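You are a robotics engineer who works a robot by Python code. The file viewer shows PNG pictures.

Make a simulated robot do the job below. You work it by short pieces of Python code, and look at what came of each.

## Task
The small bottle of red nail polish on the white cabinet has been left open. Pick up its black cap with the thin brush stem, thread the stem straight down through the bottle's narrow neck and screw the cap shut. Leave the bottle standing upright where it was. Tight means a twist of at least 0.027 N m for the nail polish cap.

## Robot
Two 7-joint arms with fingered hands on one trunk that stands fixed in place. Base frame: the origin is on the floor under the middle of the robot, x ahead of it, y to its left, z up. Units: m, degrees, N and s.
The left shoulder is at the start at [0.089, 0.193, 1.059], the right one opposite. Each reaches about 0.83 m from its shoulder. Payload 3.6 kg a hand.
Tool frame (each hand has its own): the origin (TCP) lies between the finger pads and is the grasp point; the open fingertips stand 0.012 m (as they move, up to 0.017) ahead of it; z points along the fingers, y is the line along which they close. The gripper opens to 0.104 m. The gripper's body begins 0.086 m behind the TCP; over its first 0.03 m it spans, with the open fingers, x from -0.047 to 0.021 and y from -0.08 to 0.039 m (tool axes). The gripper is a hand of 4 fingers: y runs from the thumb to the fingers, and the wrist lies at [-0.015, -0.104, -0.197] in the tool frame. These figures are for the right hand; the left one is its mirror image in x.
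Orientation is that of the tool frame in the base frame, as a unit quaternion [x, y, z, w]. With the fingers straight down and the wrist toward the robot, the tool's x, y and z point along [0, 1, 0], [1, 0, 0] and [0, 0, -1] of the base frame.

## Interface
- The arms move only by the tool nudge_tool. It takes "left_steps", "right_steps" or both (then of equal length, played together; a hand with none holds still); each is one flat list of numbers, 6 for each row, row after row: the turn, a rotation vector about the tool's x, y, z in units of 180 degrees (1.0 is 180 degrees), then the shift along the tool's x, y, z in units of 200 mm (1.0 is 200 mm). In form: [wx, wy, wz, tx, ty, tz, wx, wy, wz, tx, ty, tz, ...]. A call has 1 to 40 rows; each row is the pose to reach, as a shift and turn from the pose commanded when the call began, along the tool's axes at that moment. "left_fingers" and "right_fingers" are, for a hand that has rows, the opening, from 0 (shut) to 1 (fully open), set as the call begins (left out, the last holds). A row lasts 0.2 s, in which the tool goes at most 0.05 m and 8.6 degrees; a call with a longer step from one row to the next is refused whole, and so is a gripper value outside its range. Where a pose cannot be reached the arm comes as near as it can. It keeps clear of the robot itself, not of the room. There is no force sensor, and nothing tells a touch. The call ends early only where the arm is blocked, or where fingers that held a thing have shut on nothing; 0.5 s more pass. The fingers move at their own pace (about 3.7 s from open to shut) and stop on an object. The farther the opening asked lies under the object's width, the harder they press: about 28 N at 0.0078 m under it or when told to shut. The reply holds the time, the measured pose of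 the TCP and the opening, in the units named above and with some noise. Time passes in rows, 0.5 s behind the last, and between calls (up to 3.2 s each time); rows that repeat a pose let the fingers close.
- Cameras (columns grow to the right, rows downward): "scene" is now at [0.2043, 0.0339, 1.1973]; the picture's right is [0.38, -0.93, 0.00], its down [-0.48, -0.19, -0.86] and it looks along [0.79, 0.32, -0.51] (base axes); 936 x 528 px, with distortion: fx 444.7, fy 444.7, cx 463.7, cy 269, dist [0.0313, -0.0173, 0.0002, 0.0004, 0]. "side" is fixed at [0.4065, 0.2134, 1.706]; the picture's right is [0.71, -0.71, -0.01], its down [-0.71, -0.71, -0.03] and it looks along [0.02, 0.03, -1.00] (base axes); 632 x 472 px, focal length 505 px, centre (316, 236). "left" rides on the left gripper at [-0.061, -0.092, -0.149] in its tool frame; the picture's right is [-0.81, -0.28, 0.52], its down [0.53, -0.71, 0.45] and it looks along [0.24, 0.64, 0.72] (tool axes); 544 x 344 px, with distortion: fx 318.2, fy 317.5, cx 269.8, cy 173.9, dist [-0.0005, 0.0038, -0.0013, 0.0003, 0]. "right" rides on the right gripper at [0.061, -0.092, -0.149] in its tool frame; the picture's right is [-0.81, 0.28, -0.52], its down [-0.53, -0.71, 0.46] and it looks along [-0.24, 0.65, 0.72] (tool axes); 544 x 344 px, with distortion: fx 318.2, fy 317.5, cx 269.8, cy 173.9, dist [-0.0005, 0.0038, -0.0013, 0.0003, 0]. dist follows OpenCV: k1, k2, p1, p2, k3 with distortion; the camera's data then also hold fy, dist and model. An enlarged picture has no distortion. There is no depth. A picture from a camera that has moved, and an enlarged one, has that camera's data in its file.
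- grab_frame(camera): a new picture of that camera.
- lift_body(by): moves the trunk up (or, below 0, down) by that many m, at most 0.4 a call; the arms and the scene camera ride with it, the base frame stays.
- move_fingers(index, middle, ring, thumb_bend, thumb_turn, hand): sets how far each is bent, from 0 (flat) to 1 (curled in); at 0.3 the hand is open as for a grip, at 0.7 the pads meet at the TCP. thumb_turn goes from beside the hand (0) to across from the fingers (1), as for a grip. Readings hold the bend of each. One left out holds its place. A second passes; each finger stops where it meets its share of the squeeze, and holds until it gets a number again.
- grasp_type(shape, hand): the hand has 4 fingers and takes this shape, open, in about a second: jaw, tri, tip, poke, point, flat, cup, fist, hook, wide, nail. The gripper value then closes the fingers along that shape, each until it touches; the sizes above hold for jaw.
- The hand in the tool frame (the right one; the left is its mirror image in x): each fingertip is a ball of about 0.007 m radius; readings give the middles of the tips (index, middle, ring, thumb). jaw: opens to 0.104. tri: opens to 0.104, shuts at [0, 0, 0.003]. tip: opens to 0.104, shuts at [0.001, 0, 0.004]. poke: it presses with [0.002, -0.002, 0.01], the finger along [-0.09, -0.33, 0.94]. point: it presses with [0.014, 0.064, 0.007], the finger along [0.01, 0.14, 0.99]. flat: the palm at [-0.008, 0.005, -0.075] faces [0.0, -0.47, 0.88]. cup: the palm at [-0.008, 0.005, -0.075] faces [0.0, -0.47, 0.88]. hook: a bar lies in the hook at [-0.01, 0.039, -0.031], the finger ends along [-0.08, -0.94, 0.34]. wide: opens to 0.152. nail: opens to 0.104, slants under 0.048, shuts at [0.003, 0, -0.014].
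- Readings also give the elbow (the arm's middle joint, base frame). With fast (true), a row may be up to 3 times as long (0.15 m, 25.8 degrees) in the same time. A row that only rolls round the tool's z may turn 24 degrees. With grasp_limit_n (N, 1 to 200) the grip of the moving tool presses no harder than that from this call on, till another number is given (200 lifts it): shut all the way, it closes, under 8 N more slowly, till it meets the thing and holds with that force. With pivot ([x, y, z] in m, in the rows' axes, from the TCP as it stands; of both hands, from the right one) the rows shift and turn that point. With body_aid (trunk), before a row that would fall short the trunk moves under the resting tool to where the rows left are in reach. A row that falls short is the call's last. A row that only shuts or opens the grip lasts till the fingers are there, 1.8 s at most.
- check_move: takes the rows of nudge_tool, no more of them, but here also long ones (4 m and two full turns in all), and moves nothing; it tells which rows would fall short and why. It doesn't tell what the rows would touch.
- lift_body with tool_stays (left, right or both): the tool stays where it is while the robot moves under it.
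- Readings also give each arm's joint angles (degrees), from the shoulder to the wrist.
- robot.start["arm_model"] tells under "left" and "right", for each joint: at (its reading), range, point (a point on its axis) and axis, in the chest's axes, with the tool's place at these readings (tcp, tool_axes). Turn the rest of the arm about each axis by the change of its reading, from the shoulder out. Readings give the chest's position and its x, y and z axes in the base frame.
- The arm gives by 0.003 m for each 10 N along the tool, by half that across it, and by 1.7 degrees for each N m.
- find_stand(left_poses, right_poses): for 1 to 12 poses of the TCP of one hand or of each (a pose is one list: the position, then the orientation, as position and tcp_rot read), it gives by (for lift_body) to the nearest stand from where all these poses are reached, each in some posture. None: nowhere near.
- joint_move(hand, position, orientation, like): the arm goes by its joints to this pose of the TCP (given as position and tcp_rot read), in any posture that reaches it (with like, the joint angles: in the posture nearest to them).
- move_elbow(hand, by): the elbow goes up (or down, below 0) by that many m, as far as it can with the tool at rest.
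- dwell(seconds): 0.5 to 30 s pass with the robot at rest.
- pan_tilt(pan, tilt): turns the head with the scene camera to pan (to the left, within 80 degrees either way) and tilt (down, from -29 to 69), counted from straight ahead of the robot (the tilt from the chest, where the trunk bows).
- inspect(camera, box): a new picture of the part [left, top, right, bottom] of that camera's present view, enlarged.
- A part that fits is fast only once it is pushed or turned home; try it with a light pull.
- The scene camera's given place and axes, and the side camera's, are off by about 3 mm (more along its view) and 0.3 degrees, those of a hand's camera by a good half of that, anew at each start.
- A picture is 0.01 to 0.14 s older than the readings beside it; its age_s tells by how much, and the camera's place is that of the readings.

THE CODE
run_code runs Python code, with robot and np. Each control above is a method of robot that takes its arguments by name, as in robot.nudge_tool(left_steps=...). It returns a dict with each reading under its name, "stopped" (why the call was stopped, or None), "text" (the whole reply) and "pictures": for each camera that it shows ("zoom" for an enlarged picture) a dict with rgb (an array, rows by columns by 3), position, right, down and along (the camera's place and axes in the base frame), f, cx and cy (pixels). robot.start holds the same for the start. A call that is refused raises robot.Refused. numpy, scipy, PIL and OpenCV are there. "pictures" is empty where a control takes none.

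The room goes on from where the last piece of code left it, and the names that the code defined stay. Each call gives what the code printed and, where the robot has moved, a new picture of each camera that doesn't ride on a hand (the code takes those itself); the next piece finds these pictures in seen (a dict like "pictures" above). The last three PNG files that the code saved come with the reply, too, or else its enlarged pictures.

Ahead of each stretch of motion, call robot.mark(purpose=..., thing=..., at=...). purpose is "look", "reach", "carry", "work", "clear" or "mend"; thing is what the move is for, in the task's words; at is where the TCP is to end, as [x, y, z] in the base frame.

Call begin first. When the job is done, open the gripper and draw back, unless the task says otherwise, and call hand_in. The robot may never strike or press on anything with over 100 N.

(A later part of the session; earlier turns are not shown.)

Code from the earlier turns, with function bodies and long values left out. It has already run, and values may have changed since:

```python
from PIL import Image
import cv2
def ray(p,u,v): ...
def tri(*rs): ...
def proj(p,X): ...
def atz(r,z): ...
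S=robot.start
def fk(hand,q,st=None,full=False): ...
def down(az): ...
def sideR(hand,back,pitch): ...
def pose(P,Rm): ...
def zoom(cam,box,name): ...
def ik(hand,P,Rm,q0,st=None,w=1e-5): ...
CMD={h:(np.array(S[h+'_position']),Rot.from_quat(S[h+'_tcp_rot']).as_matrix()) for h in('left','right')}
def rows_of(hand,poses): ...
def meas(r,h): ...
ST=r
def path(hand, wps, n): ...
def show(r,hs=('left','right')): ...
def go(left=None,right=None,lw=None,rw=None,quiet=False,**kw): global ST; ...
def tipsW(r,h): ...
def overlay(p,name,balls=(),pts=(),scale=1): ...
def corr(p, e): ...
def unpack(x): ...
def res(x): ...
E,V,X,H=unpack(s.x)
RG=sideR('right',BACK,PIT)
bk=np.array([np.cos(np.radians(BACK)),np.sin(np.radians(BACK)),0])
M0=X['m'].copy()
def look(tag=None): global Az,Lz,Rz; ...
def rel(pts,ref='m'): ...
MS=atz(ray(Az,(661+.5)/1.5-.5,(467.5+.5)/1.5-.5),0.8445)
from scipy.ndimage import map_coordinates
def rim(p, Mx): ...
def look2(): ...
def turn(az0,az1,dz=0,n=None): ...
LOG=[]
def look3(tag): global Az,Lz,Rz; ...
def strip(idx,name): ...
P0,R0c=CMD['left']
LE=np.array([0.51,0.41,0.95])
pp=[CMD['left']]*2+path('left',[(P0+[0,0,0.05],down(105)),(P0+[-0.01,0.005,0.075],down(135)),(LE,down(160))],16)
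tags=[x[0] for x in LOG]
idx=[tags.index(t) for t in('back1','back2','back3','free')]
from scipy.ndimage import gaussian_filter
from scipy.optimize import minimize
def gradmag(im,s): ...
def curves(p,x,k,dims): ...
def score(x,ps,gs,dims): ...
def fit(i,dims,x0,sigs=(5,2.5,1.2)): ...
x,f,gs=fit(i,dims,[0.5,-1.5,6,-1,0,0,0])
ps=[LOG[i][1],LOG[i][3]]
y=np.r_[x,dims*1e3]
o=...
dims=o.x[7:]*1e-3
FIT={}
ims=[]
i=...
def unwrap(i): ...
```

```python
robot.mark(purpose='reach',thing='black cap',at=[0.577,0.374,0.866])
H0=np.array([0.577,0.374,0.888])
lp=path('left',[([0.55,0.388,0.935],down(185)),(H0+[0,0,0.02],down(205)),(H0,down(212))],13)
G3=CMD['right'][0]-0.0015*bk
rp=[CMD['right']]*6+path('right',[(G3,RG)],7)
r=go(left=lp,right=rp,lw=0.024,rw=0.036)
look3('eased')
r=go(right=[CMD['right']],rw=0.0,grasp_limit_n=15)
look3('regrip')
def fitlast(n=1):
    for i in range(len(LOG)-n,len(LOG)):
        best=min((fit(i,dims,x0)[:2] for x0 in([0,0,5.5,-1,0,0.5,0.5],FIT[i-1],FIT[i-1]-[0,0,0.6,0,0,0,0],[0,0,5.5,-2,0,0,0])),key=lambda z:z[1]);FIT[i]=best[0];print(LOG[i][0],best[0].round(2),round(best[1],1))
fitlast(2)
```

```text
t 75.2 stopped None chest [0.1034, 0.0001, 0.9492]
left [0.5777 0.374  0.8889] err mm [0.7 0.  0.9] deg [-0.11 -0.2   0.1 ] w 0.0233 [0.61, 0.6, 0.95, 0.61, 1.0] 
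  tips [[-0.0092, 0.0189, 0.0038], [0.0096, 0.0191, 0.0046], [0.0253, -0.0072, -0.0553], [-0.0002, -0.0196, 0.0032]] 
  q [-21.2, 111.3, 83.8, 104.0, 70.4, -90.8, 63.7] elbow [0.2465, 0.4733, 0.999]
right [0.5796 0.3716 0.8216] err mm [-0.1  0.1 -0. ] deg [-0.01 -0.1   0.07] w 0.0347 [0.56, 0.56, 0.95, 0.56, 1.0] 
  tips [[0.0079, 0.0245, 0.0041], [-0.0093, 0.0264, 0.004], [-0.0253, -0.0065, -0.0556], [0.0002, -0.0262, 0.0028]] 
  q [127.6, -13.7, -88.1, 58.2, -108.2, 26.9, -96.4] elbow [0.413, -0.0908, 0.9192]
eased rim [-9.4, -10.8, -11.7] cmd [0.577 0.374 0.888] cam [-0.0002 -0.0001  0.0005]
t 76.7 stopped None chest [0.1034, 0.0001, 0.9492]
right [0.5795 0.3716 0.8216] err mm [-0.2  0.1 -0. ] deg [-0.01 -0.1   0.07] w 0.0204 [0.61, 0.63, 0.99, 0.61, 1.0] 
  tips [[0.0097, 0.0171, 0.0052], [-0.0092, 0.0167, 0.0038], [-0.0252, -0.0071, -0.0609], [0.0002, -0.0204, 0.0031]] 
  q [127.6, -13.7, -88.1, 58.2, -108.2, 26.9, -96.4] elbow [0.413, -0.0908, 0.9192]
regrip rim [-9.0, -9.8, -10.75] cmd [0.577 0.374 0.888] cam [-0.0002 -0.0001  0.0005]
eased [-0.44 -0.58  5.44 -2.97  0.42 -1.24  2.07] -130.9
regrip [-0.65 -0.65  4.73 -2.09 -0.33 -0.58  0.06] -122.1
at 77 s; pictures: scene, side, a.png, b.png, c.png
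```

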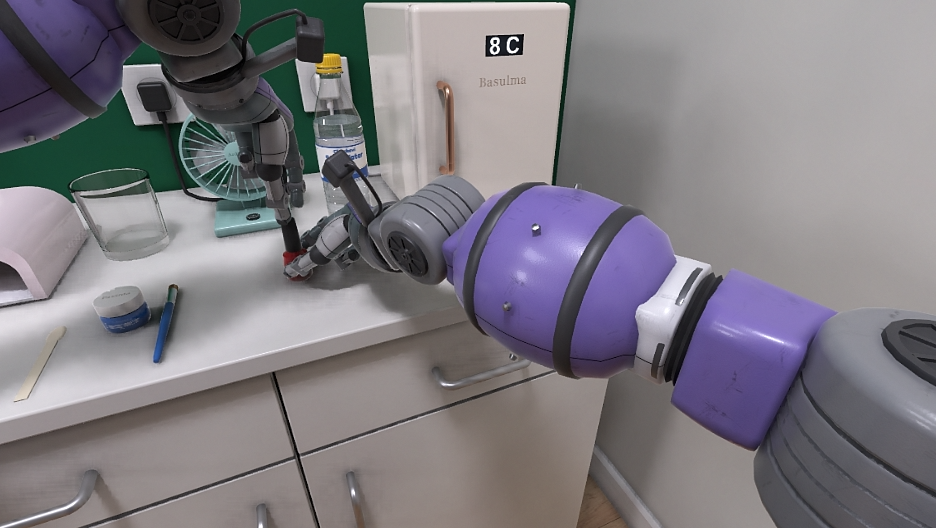

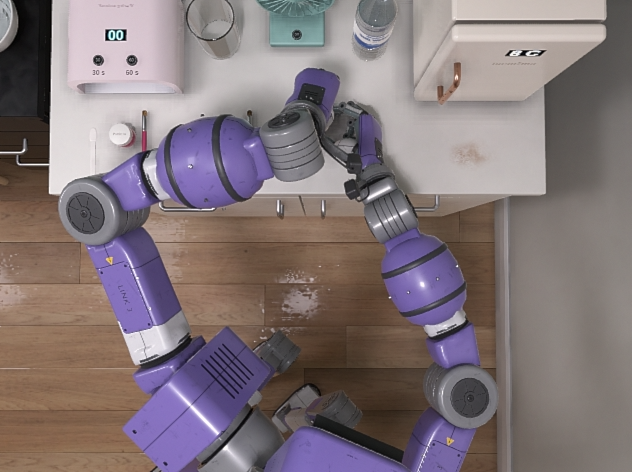

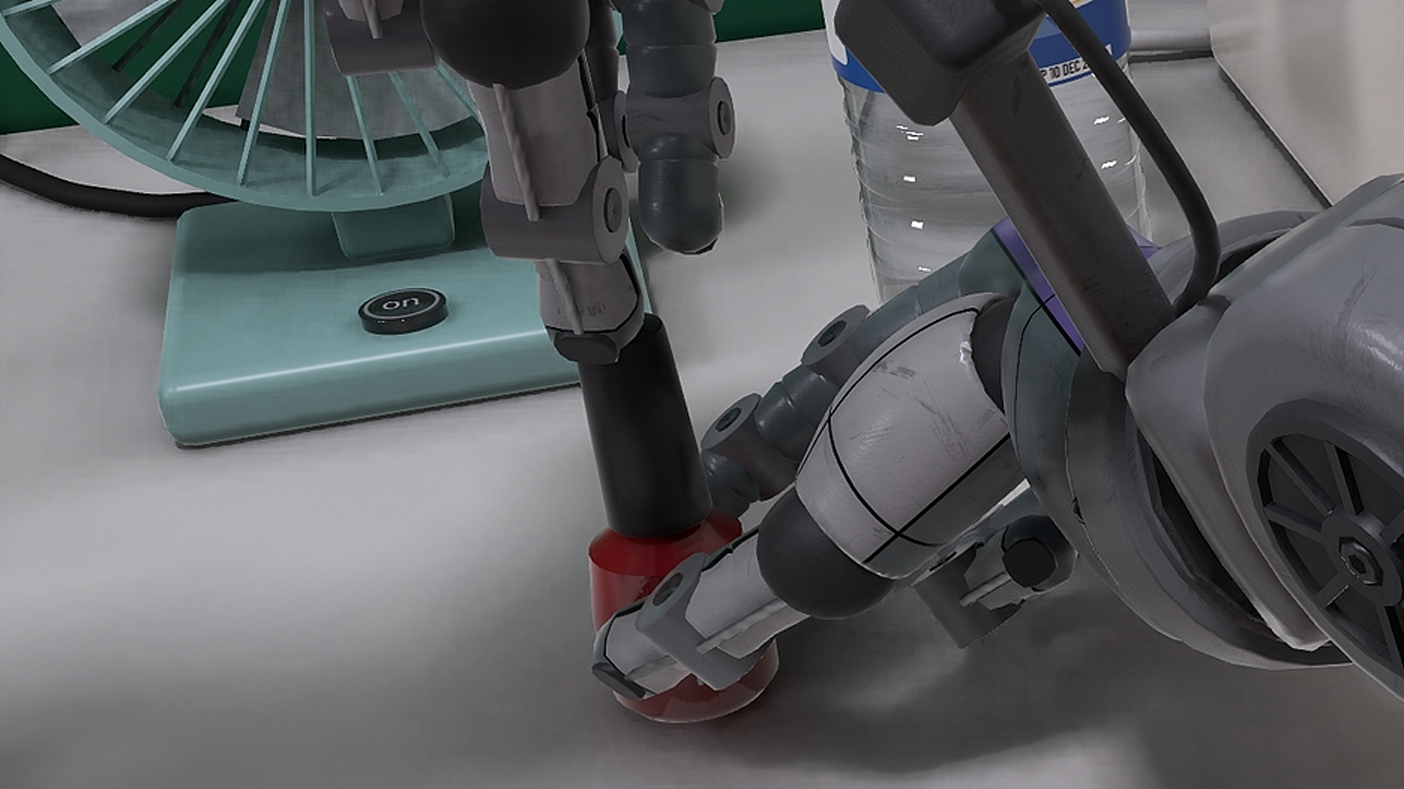

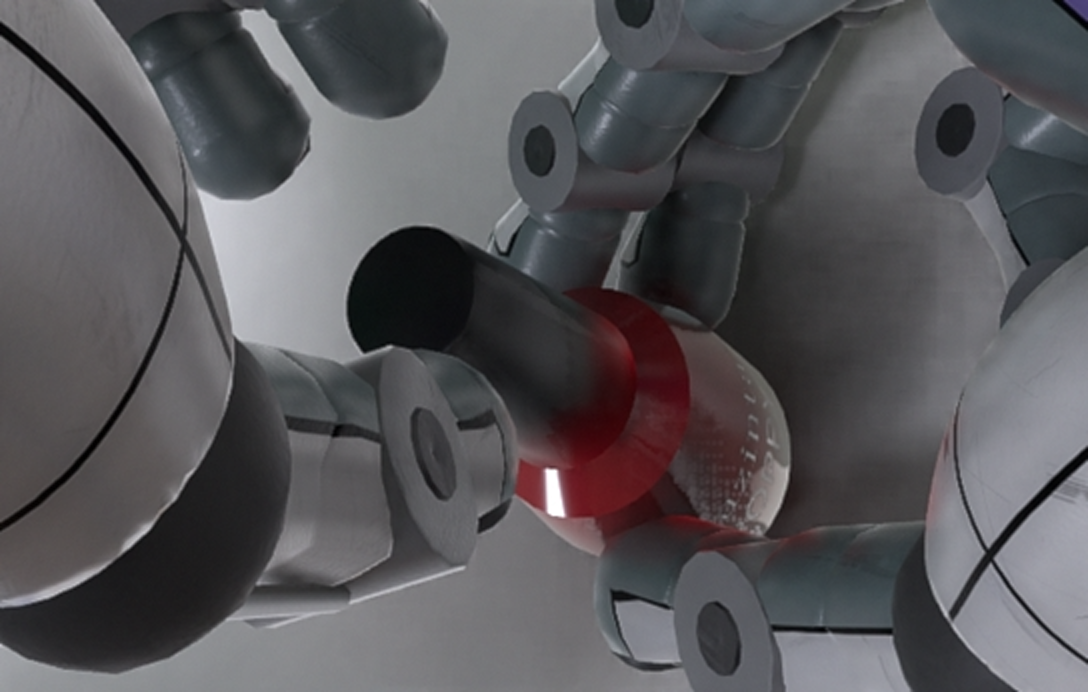

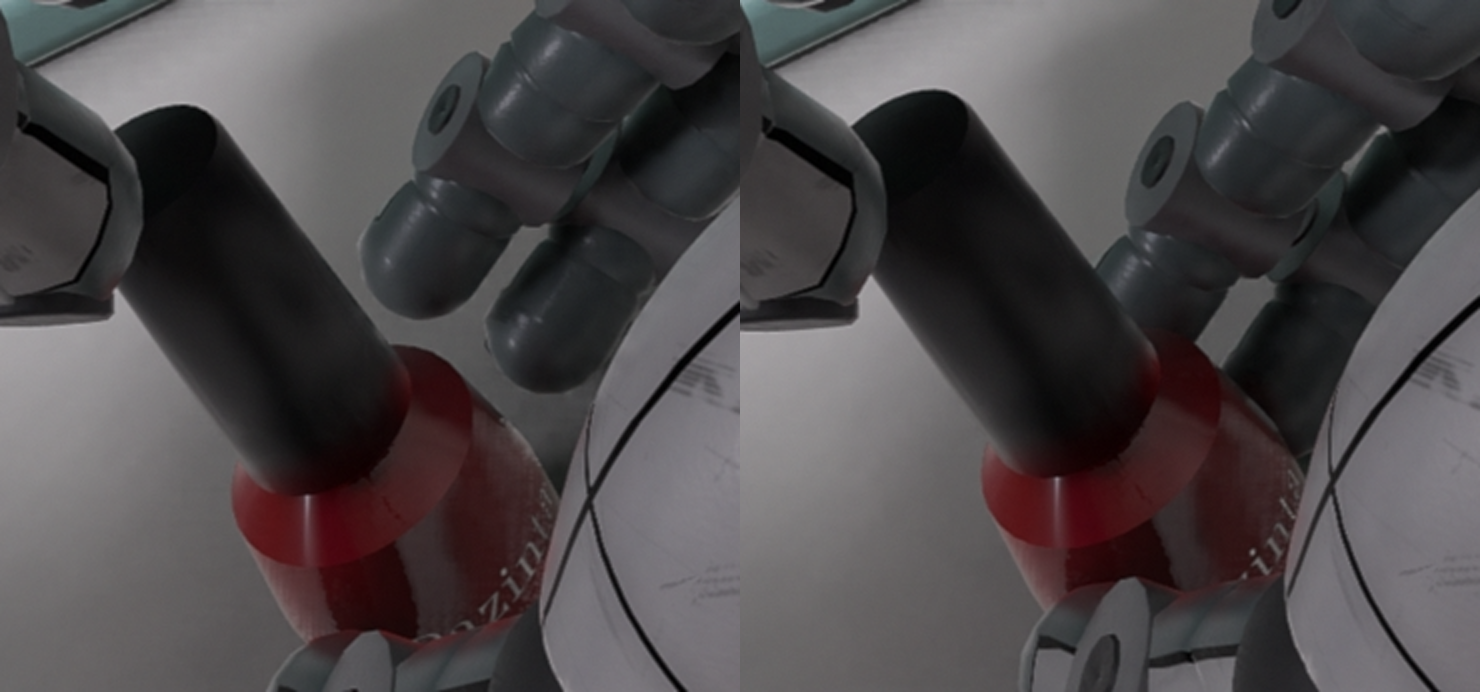

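```python
Ct,e=tri(ray(Lz,411/2,290/2),ray(Rz,174,73),ray(Az,620/1.5,328/1.5));print(Ct,e,CMD['left'][0],meas(ST,'left')[0])
b1=LOG[2];Cb,e=tri(ray(b1[2],298/2,218/2),ray(b1[3],90+137/2,141/2),ray(b1[1],636/1.5,315/1.5));print(Cb,e,meas(b1[4],'left')[0])
for nm,L,uv,az,zc,zt in(('now',Lz,(411/2,290/2),212,0.888,Ct[2]),('back1',b1[2],(149,109),197,0.8683,Ct[2]+0.0023)):
    Mc=np.column_stack([L['right'],L['down'],L['along']]);o_,d_=ray(L,*uv);dt=down(az).T@d_;ot=np.array([-0.0615,-0.091,-0.1485])
    print(nm,down(az).T@(o_-([0.577,0.374,zc] if nm=='now' else [0.5773,0.3725,zc])),ot+dt*((zc-zt)-ot[2])/dt[2])
def fitmulti(i,n=8):
    rng=np.random.default_rng(0);c0=FIT.get(i,FIT[i-1]).copy();c0[2]=5.3
    rs=sorted((fit(i,dims,c0+rng.normal(0,0.5,7),(2.5,1.2))[:2] for _ in range(n)),key=lambda z:z[1]);FIT[i]=rs[0][0]
    print(LOG[i][0],rs[0][0].round(2),[(round(float(x[2]),2),round(f,1)) for x,f in rs[:4]])
fitmulti(len(LOG)-2);fitmulti(len(LOG)-1)
```

```text
[0.5785 0.3764 0.8706] [0.0001882277501542672, 0.001353219071509351, 0.0015305644254922472] [0.577 0.374 0.888] [0.5775 0.3742 0.8889]
[0.5781 0.3729 0.8741] [0.0001848371780366932, 0.0009789083680109792, 0.0008391548491703306] [0.5765 0.3712 0.868 ]
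now [-0.0629 -0.0906 -0.1492] [0.0022 0.0017 0.0174]
back1 [-0.0632 -0.0921 -0.15  ] [ 0.0018  0.002  -0.0046]
eased [-0.44 -0.57  5.46 -2.96  0.43 -1.23  2.08] [(5.46, np.float64(-130.9)), (5.46, np.float64(-130.9)), (5.43, np.float64(-130.8)), (5.44, np.float64(-130.7))]
regrip [-0.76 -0.83  4.76 -2.11 -0.37 -0.6   0.  ] [(4.76, np.float64(-122.2)), (4.75, np.float64(-122.2)), (4.77, np.float64(-122.2)), (4.75, np.float64(-122.1))]
at 77 s; pictures: none, as the robot has not moved
```

```python
def avgzoom(cam,box,n=6):
    ps=[robot.inspect(camera=cam,box=box)['pictures']['zoom'] for _ in range(n)]
    p=dict(ps[0]);p['avg']=np.mean([q['rgb'].astype(float) for q in ps],0);p['rgb']=p['avg'].round().astype('u1');return corr(p,E[cam])
HI={}
def hi(tag):
    HI[tag]=(avgzoom('scene',[235,212,355,280]),avgzoom('right',[205,165,300,255]),avgzoom('left',[245,215,340,285]))
hi('pre5')
for p,n in zip(HI['pre5'],'abc'):
    im=np.clip(p['avg']*3.2,0,255).astype('u1');Image.fromarray(cv2.resize(im,None,fx=1.5 if n=='a' else 2.3,fy=1.5 if n=='a' else 2.3,interpolation=cv2.INTER_CUBIC)).save(n+'.png')
```

```text
at 77 s; pictures: a.png, b.png, c.png
```

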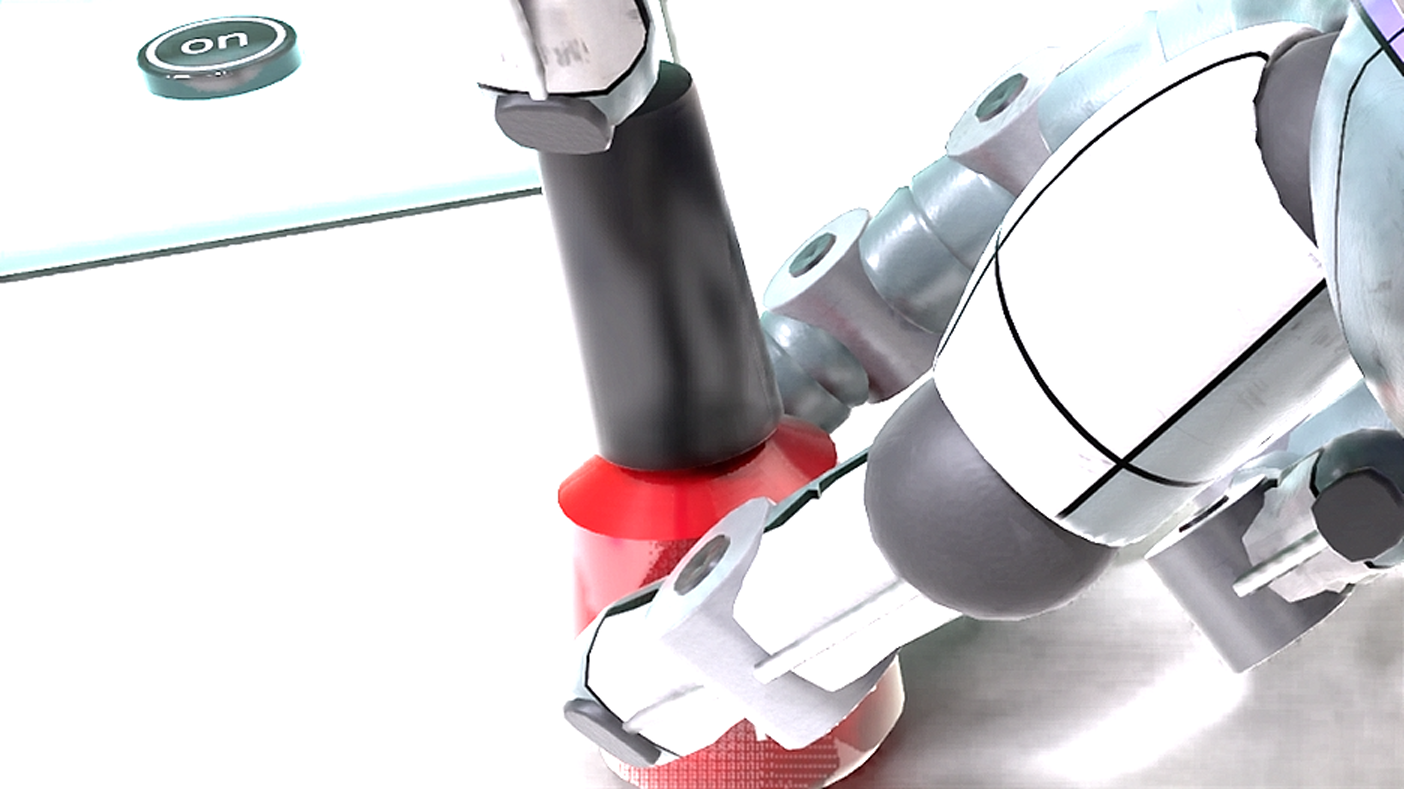

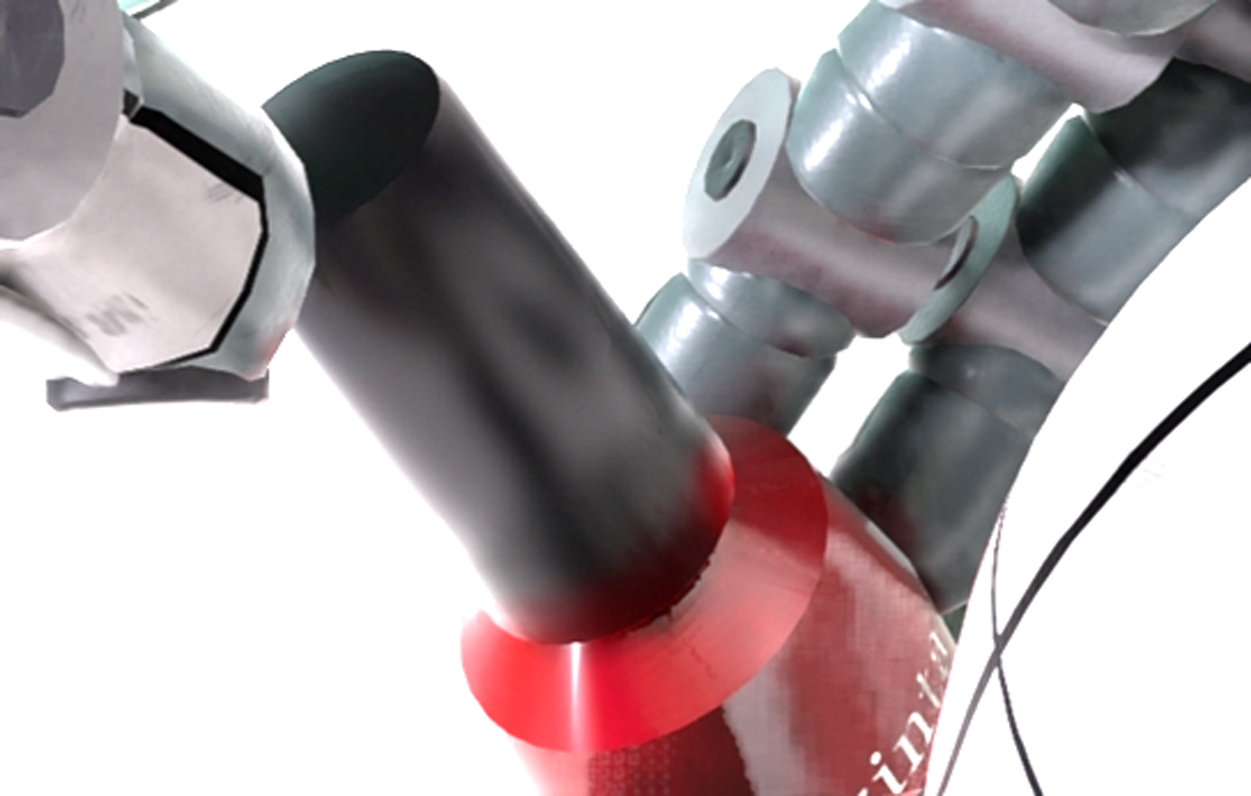

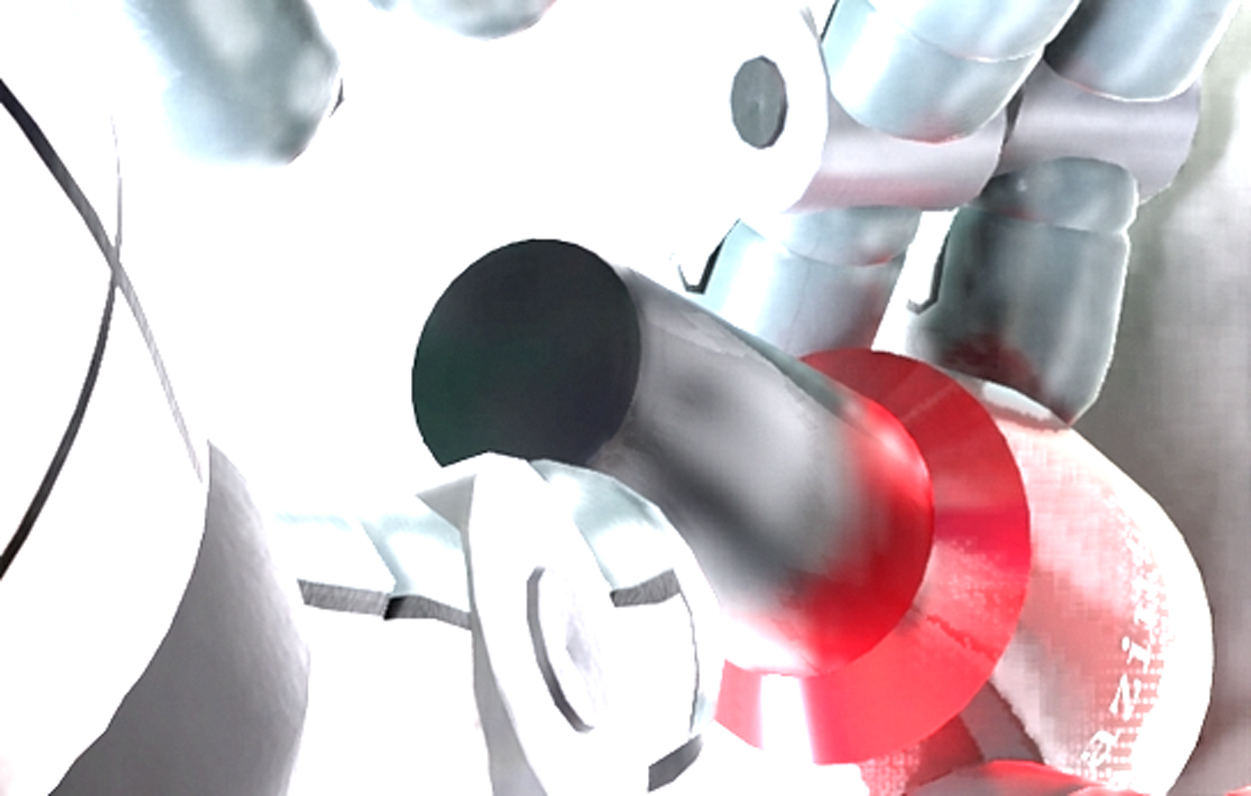

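```python
robot.mark(purpose='reach',thing='black cap',at=[0.5765,0.3743,0.8655])
r=go(left=path('left',[([0.5765,0.3743,0.8655],down(212))],5))
robot.mark(purpose='work',thing='black cap',at=[0.5765,0.375,0.8645])
r=go(left=[CMD['left']],lw=0.0,grasp_limit_n=15)
look3('grip5');hi('grip5')
r=go(left=turn(212,165,-0.0008,10));show(r,['right'])
look3('half5');hi('half5')
strip([-4,-3,-2,-1],'b')
```

```text
t 78.2 stopped None chest [0.1034, 0.0001, 0.9492]
left [0.5772 0.374  0.8673] err mm [ 0.7 -0.3  1.8] deg [-0.07 -0.36  0.1 ] w 0.0233 [0.61, 0.6, 0.95, 0.61, 1.0] 
  tips [[-0.0092, 0.0189, 0.0038], [0.0096, 0.0191, 0.0046], [0.0253, -0.0072, -0.0553], [-0.0002, -0.0196, 0.0032]] 
  q [-22.8, 110.0, 82.0, 106.1, 68.9, -88.3, 65.5] elbow [0.237, 0.4754, 0.9905]
t 79.9 stopped None chest [0.1034, 0.0001, 0.9492]
left [0.5771 0.3729 0.8661] err mm [ 0.6 -1.4  0.6] deg [ 0.09 -0.31  0.1 ] w 0.0074 [0.7, 0.66, 0.98, 0.67, 1.0] 
  tips [[-0.009, 0.0067, 0.0034], [0.0079, 0.0122, 0.0043], [0.0245, -0.007, -0.0597], [-0.001, -0.0124, 0.003]] 
  q [-22.8, 110.0, 82.0, 106.2, 68.8, -88.3, 65.6] elbow [0.2402, 0.4771, 0.9888]
grip5 rim [-8.9, -9.9, -11.2] cmd [0.5765 0.3743 0.8655] cam [-0.0002 -0.0001  0.0005]
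t 82.4 stopped None chest [0.1035, 0.0001, 0.9492]
left [0.5772 0.3743 0.8644] err mm [ 1.  -0.4 -0.3] deg [ 0.3  -0.2   0.05] w 0.0073 [0.7, 0.67, 1.0, 0.67, 1.0] 
  tips [[-0.009, 0.0067, 0.0034], [0.0101, 0.0114, 0.0036], [0.0241, -0.0034, -0.0655], [-0.0042, -0.01, 0.0022]] 
  q [-25.1, 103.7, 85.1, 97.0, 93.2, -70.2, 7.0] elbow [0.2118, 0.4882, 0.9755]
t 82.4 stopped None chest [0.1035, 0.0001, 0.9492]
right [0.5801 0.3718 0.8214] err mm [ 0.4  0.3 -0.2] deg [-0.09 -0.29 -0.12] w 0.0181 [0.62, 0.64, 1.0, 0.61, 1.0] 
  tips [[0.0087, 0.0156, 0.0046], [-0.009, 0.0158, 0.0042], [-0.024, -0.0042, -0.067], [0.0016, -0.021, 0.0042]] 
  q [127.6, -13.8, -88.2, 58.2, -108.6, 27.0, -95.8] elbow [0.413, -0.0908, 0.9192]
half5 rim [-7.4, -8.1, -8.55] cmd [0.5762 0.3747 0.8647] cam [-0.0001 -0.0001  0.0004]
at 82 s; pictures: scene, side, a.png, c.png, b.png
```

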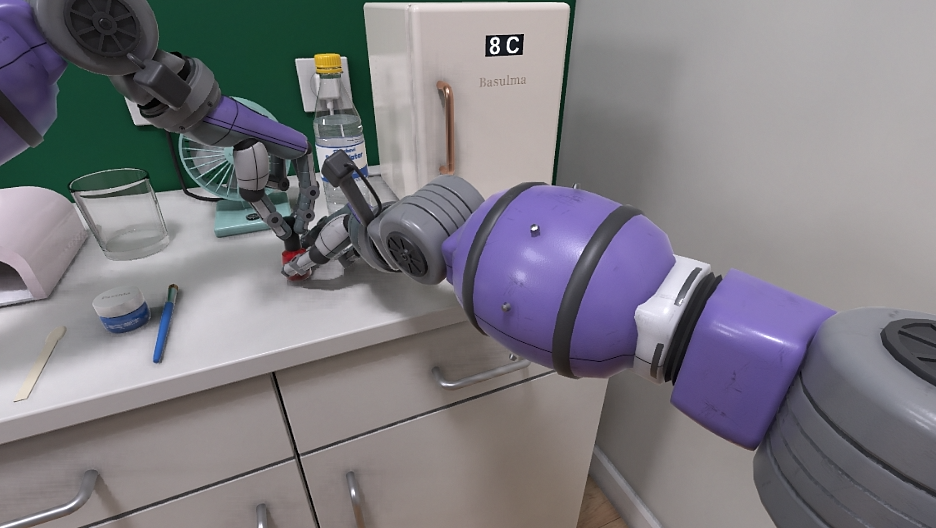

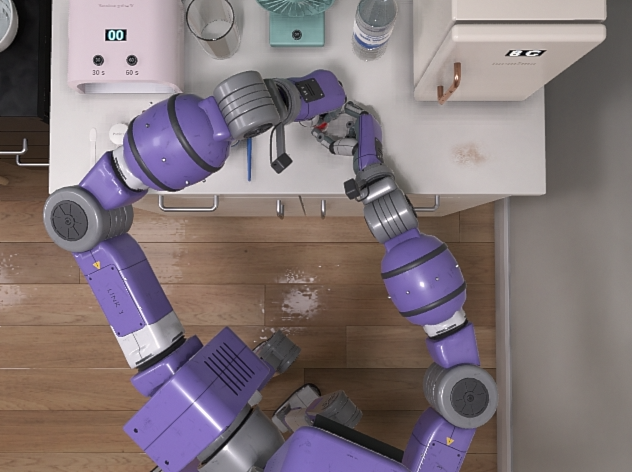

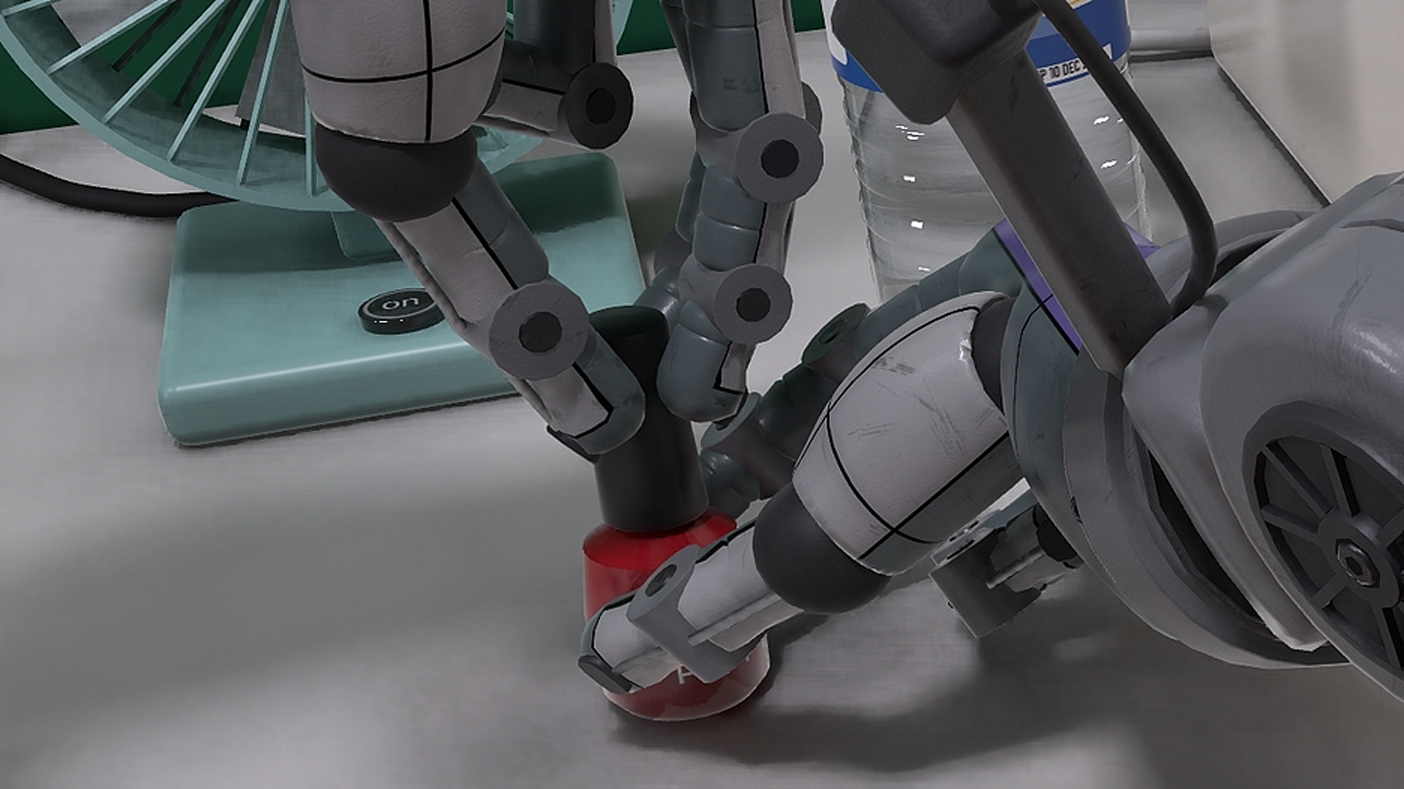

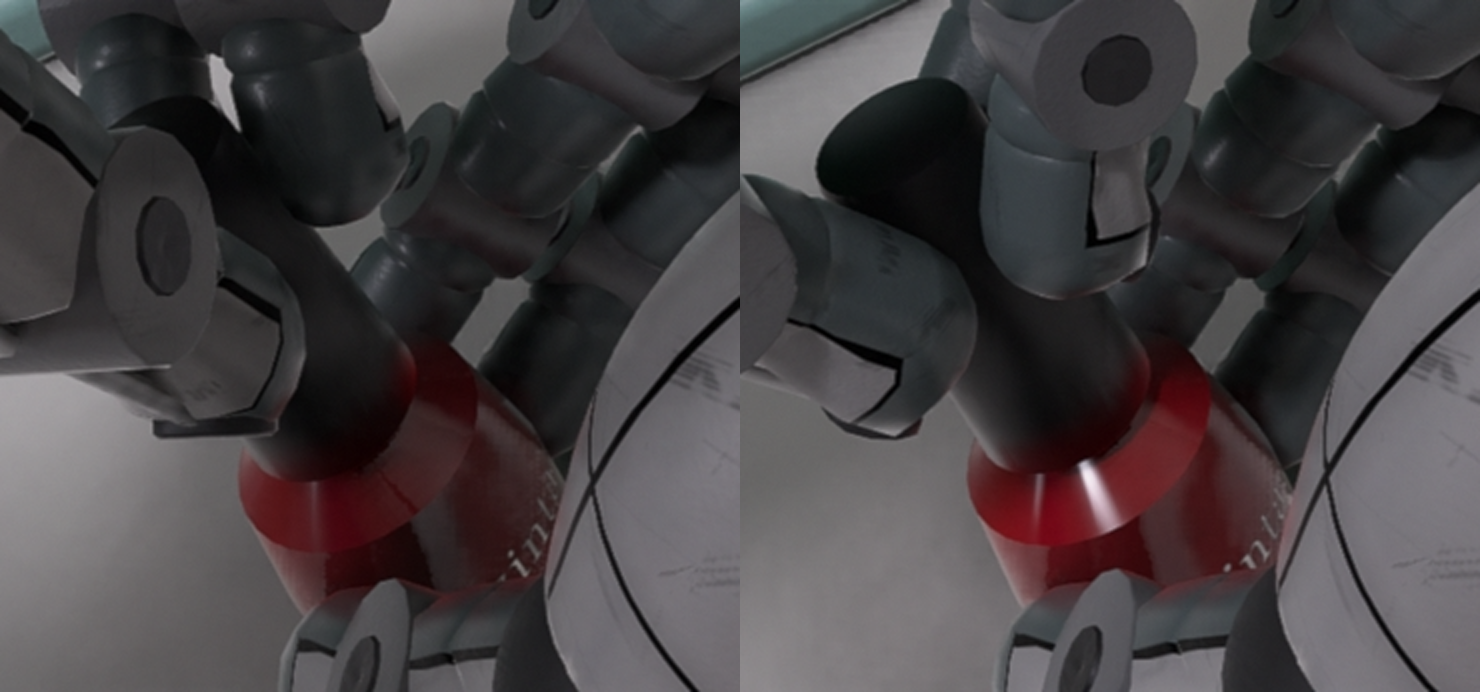

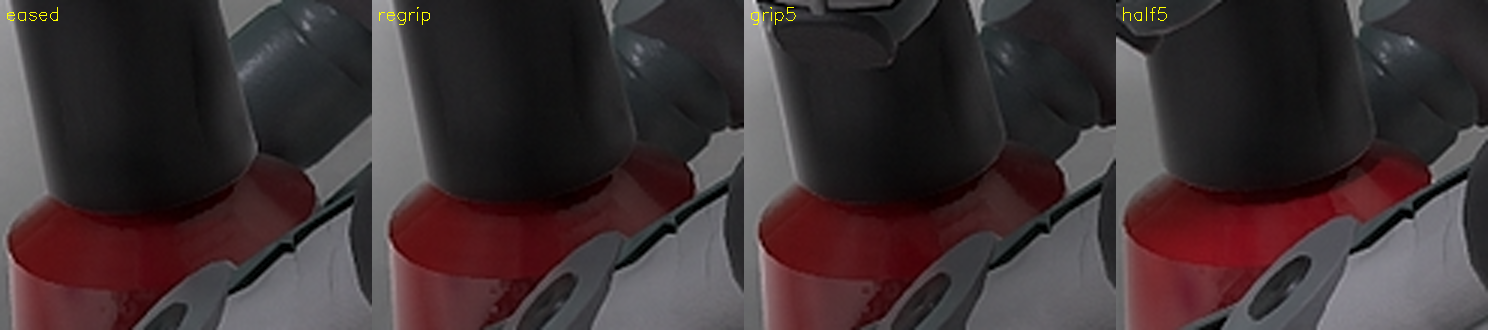

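```python
fitlast(2)
ims=[]
for t in('pre5','grip5','half5'):
    p=HI[t][0];u=proj(p,MS+[-0.001,0.002,-0.010]).round().astype(int)
    ims.append(cv2.resize(np.clip(p['avg'][u[1]-70:u[1]+70,u[0]-110:u[0]+110]*2,0,255).astype('u1'),None,fx=2.3,fy=2.3,interpolation=cv2.INTER_CUBIC))
Image.fromarray(np.hstack(ims)).save('a.png')
Image.fromarray(np.hstack([LOG[i][2]['rgb'] for i in(-2,-1)])).save('b.png')
Image.fromarray(cv2.resize(np.vstack([unwrap(i) for i in(len(LOG)-4,len(LOG)-2,len(LOG)-1)]),None,fx=1.5,fy=1.2)).save('c.png')
```

```text
grip5 [-0.95 -0.74  4.98 -2.31 -0.37 -0.82  0.35] -101.0
half5 [ 0.8  -0.91  5.34 -2.87 -0.04 -1.71  0.24] -109.6
at 82 s; pictures: a.png, b.png, c.png
```

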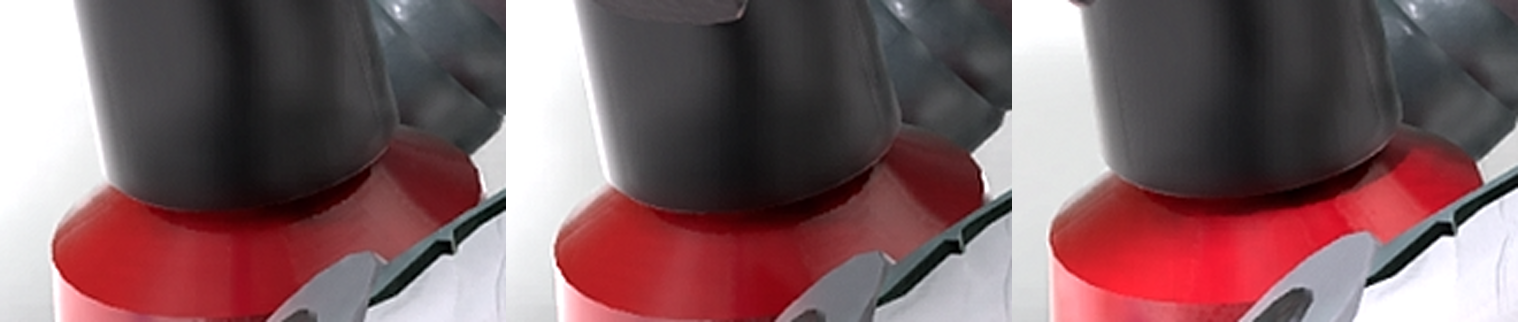

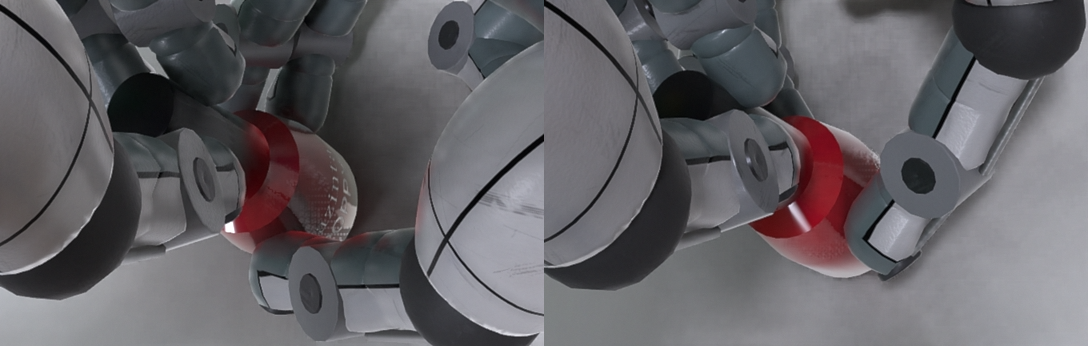

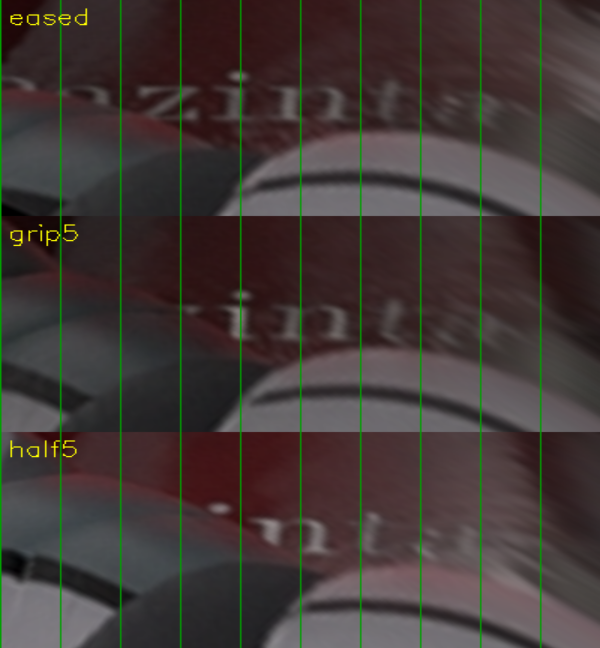

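```python
P0,R0c=CMD['left']
LE=np.array([0.49,0.42,0.96])
robot.mark(purpose='clear',thing='black cap',at=[float(v) for v in LE])
pp=[CMD['left']]*2+path('left',[(P0+[0,0,0.055],R0c),(P0+[-0.01,0.005,0.08],R0c),(LE,R0c)],13)
r=go(left=pp,lw=0.028)
RE=CMD['right'][0]+0.11*bk+[-0.025,0,0.06]
robot.mark(purpose='clear',thing='nail polish bottle',at=[float(v) for v in RE])
r=go(right=[CMD['right']],rw=0.052)
look3('open');hi('open');fitlast(1)
```

```text
t 86.8 stopped None chest [0.1033, 0.0001, 0.9496]
left [0.4891 0.4187 0.9613] err mm [-0.9 -1.3  1.3] deg [ 0.28 -0.36  0.05] w 0.028 [0.6, 0.59, 0.95, 0.59, 1.0] 
  tips [[-0.0093, 0.02, 0.0035], [0.0091, 0.0209, 0.0038], [0.0249, -0.0069, -0.0553], [0.0006, -0.0219, 0.0025]] 
  q [-12.5, 96.7, 93.1, 96.9, 98.8, -90.7, 1.8] elbow [0.1704, 0.5004, 0.9767]
t 88.4 stopped None chest [0.1033, 0.0001, 0.9496]
right [0.5794 0.3714 0.8212] err mm [-0.3 -0.1 -0.4] deg [-0.1  -0.23  0.09] w 0.0515 [0.5, 0.5, 0.95, 0.5, 1.0] 
  tips [[0.0093, 0.033, 0.0048], [-0.0089, 0.0326, 0.0041], [-0.0261, -0.0073, -0.0554], [-0.0002, -0.0341, 0.0032]] 
  q [127.5, -13.7, -88.2, 58.3, -108.4, 26.9, -96.3] elbow [0.413, -0.0908, 0.9192]
open rim [-8.3, -8.95, -9.65] cmd [0.49 0.42 0.96] cam [-0.0003 -0.0001  0.0008]
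open [-0.16 -0.25  5.34 -3.19 -0.24 -1.73  1.5 ] -161.8
at 88 s; pictures: scene, side, a.png, b.png, c.png
```

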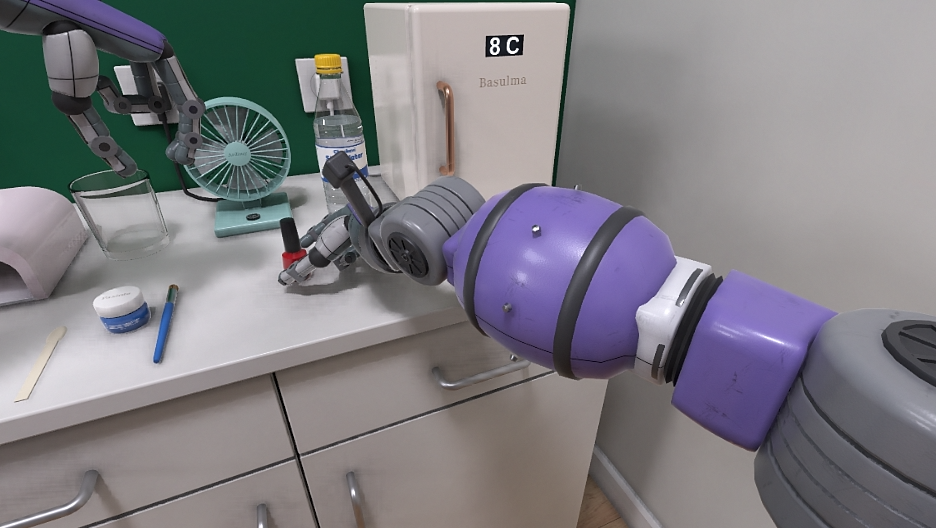

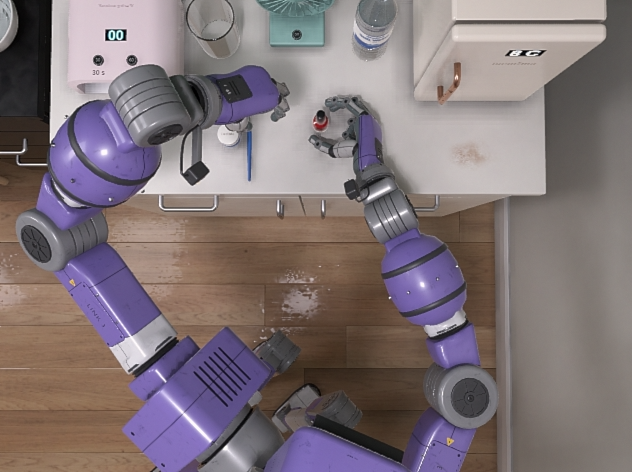

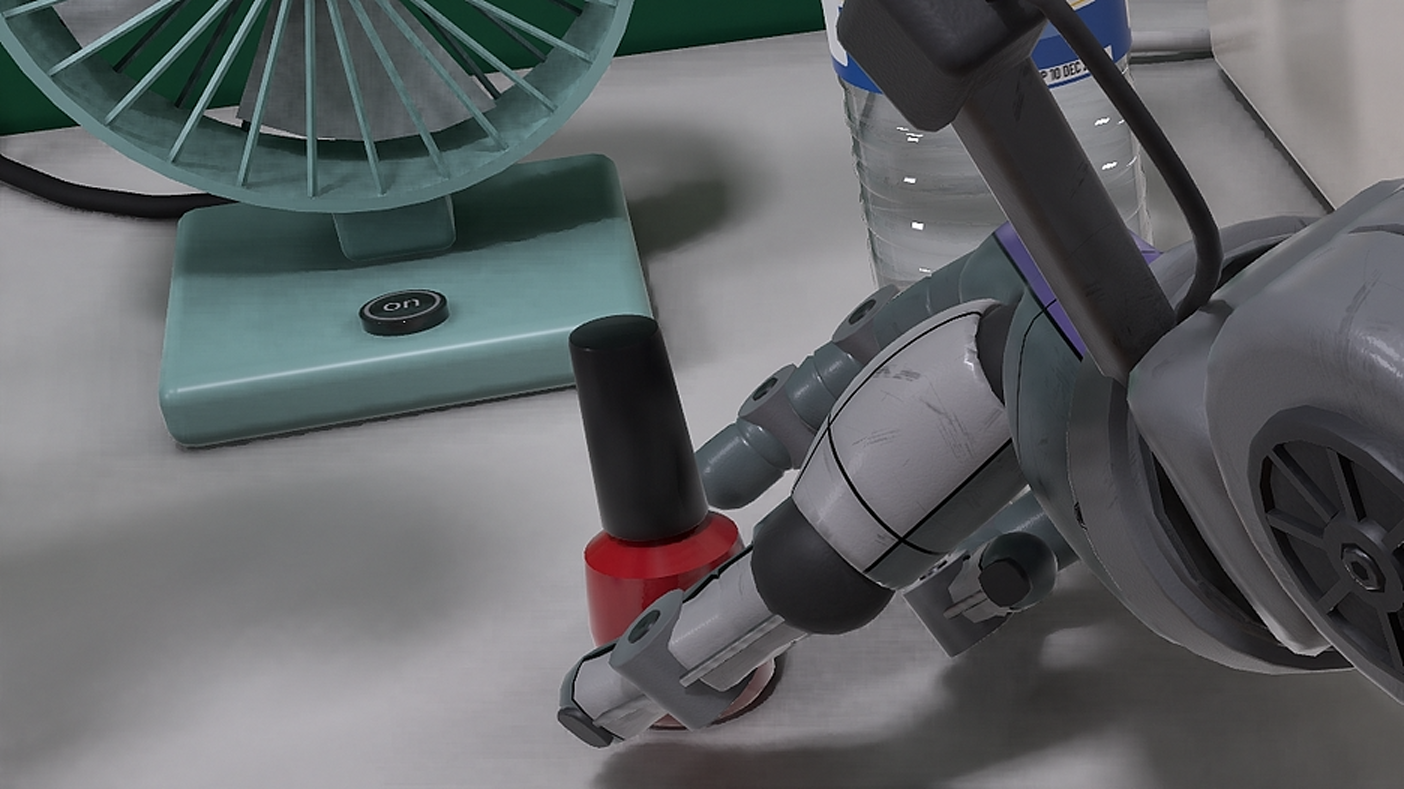

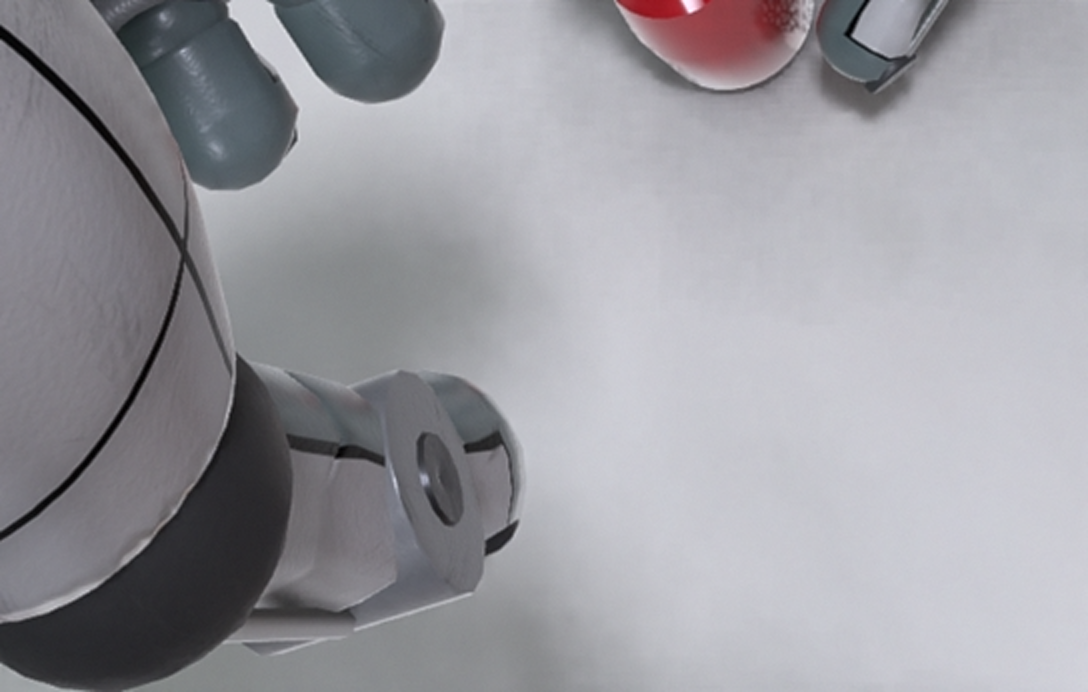

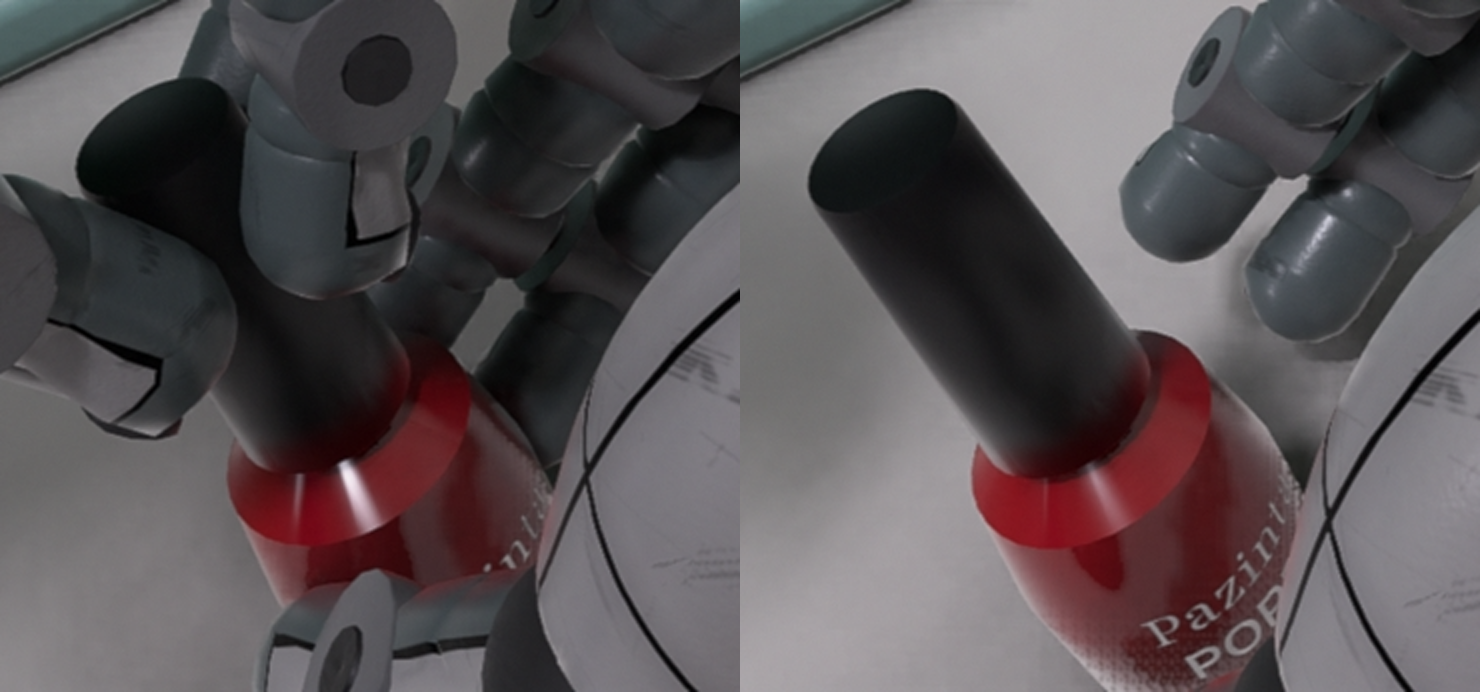

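```python
P0=CMD['right'][0]
r=go(right=path('right',[(P0+0.06*bk+[0,0,0.02],RG),(RE,RG)],11))
Af=corr(zoom('scene',[215,200,385,296],'a'),E['scene']);Bf=corr(zoom('side',[295,95,395,170],'b'),E['side'])
overlay(Af,'a',[],[[M0[0],M0[1],0.8715]]);overlay(Bf,'b',[],[[M0[0],M0[1],0.8715]])
g=robot.grab_frame(camera='side')['pictures']['side']['rgb']
Image.fromarray(cv2.resize(np.vstack([S['pictures']['side']['rgb'][:225],g[:225]]),None,fx=2,fy=2,interpolation=cv2.INTER_CUBIC)).save('c.png')
```

```text
t 90.9 stopped None chest [0.1034, 0.0, 0.9496]
right [0.5873 0.2649 0.8801] err mm [ 0.5 -1.4 -1.5] deg [-0.1  -0.23  0.09] w 0.0512 [0.5, 0.5, 0.95, 0.5, 1.0] 
  tips [[0.0093, 0.033, 0.0048], [-0.0089, 0.0326, 0.0041], [-0.0261, -0.0073, -0.0554], [-0.0002, -0.0341, 0.0032]] 
  q [132.5, 6.5, -84.2, 80.4, -104.9, 32.9, -94.9] elbow [0.4312, -0.1987, 0.9452]
at 91 s; pictures: scene, side, a.png, b.png, c.png
```

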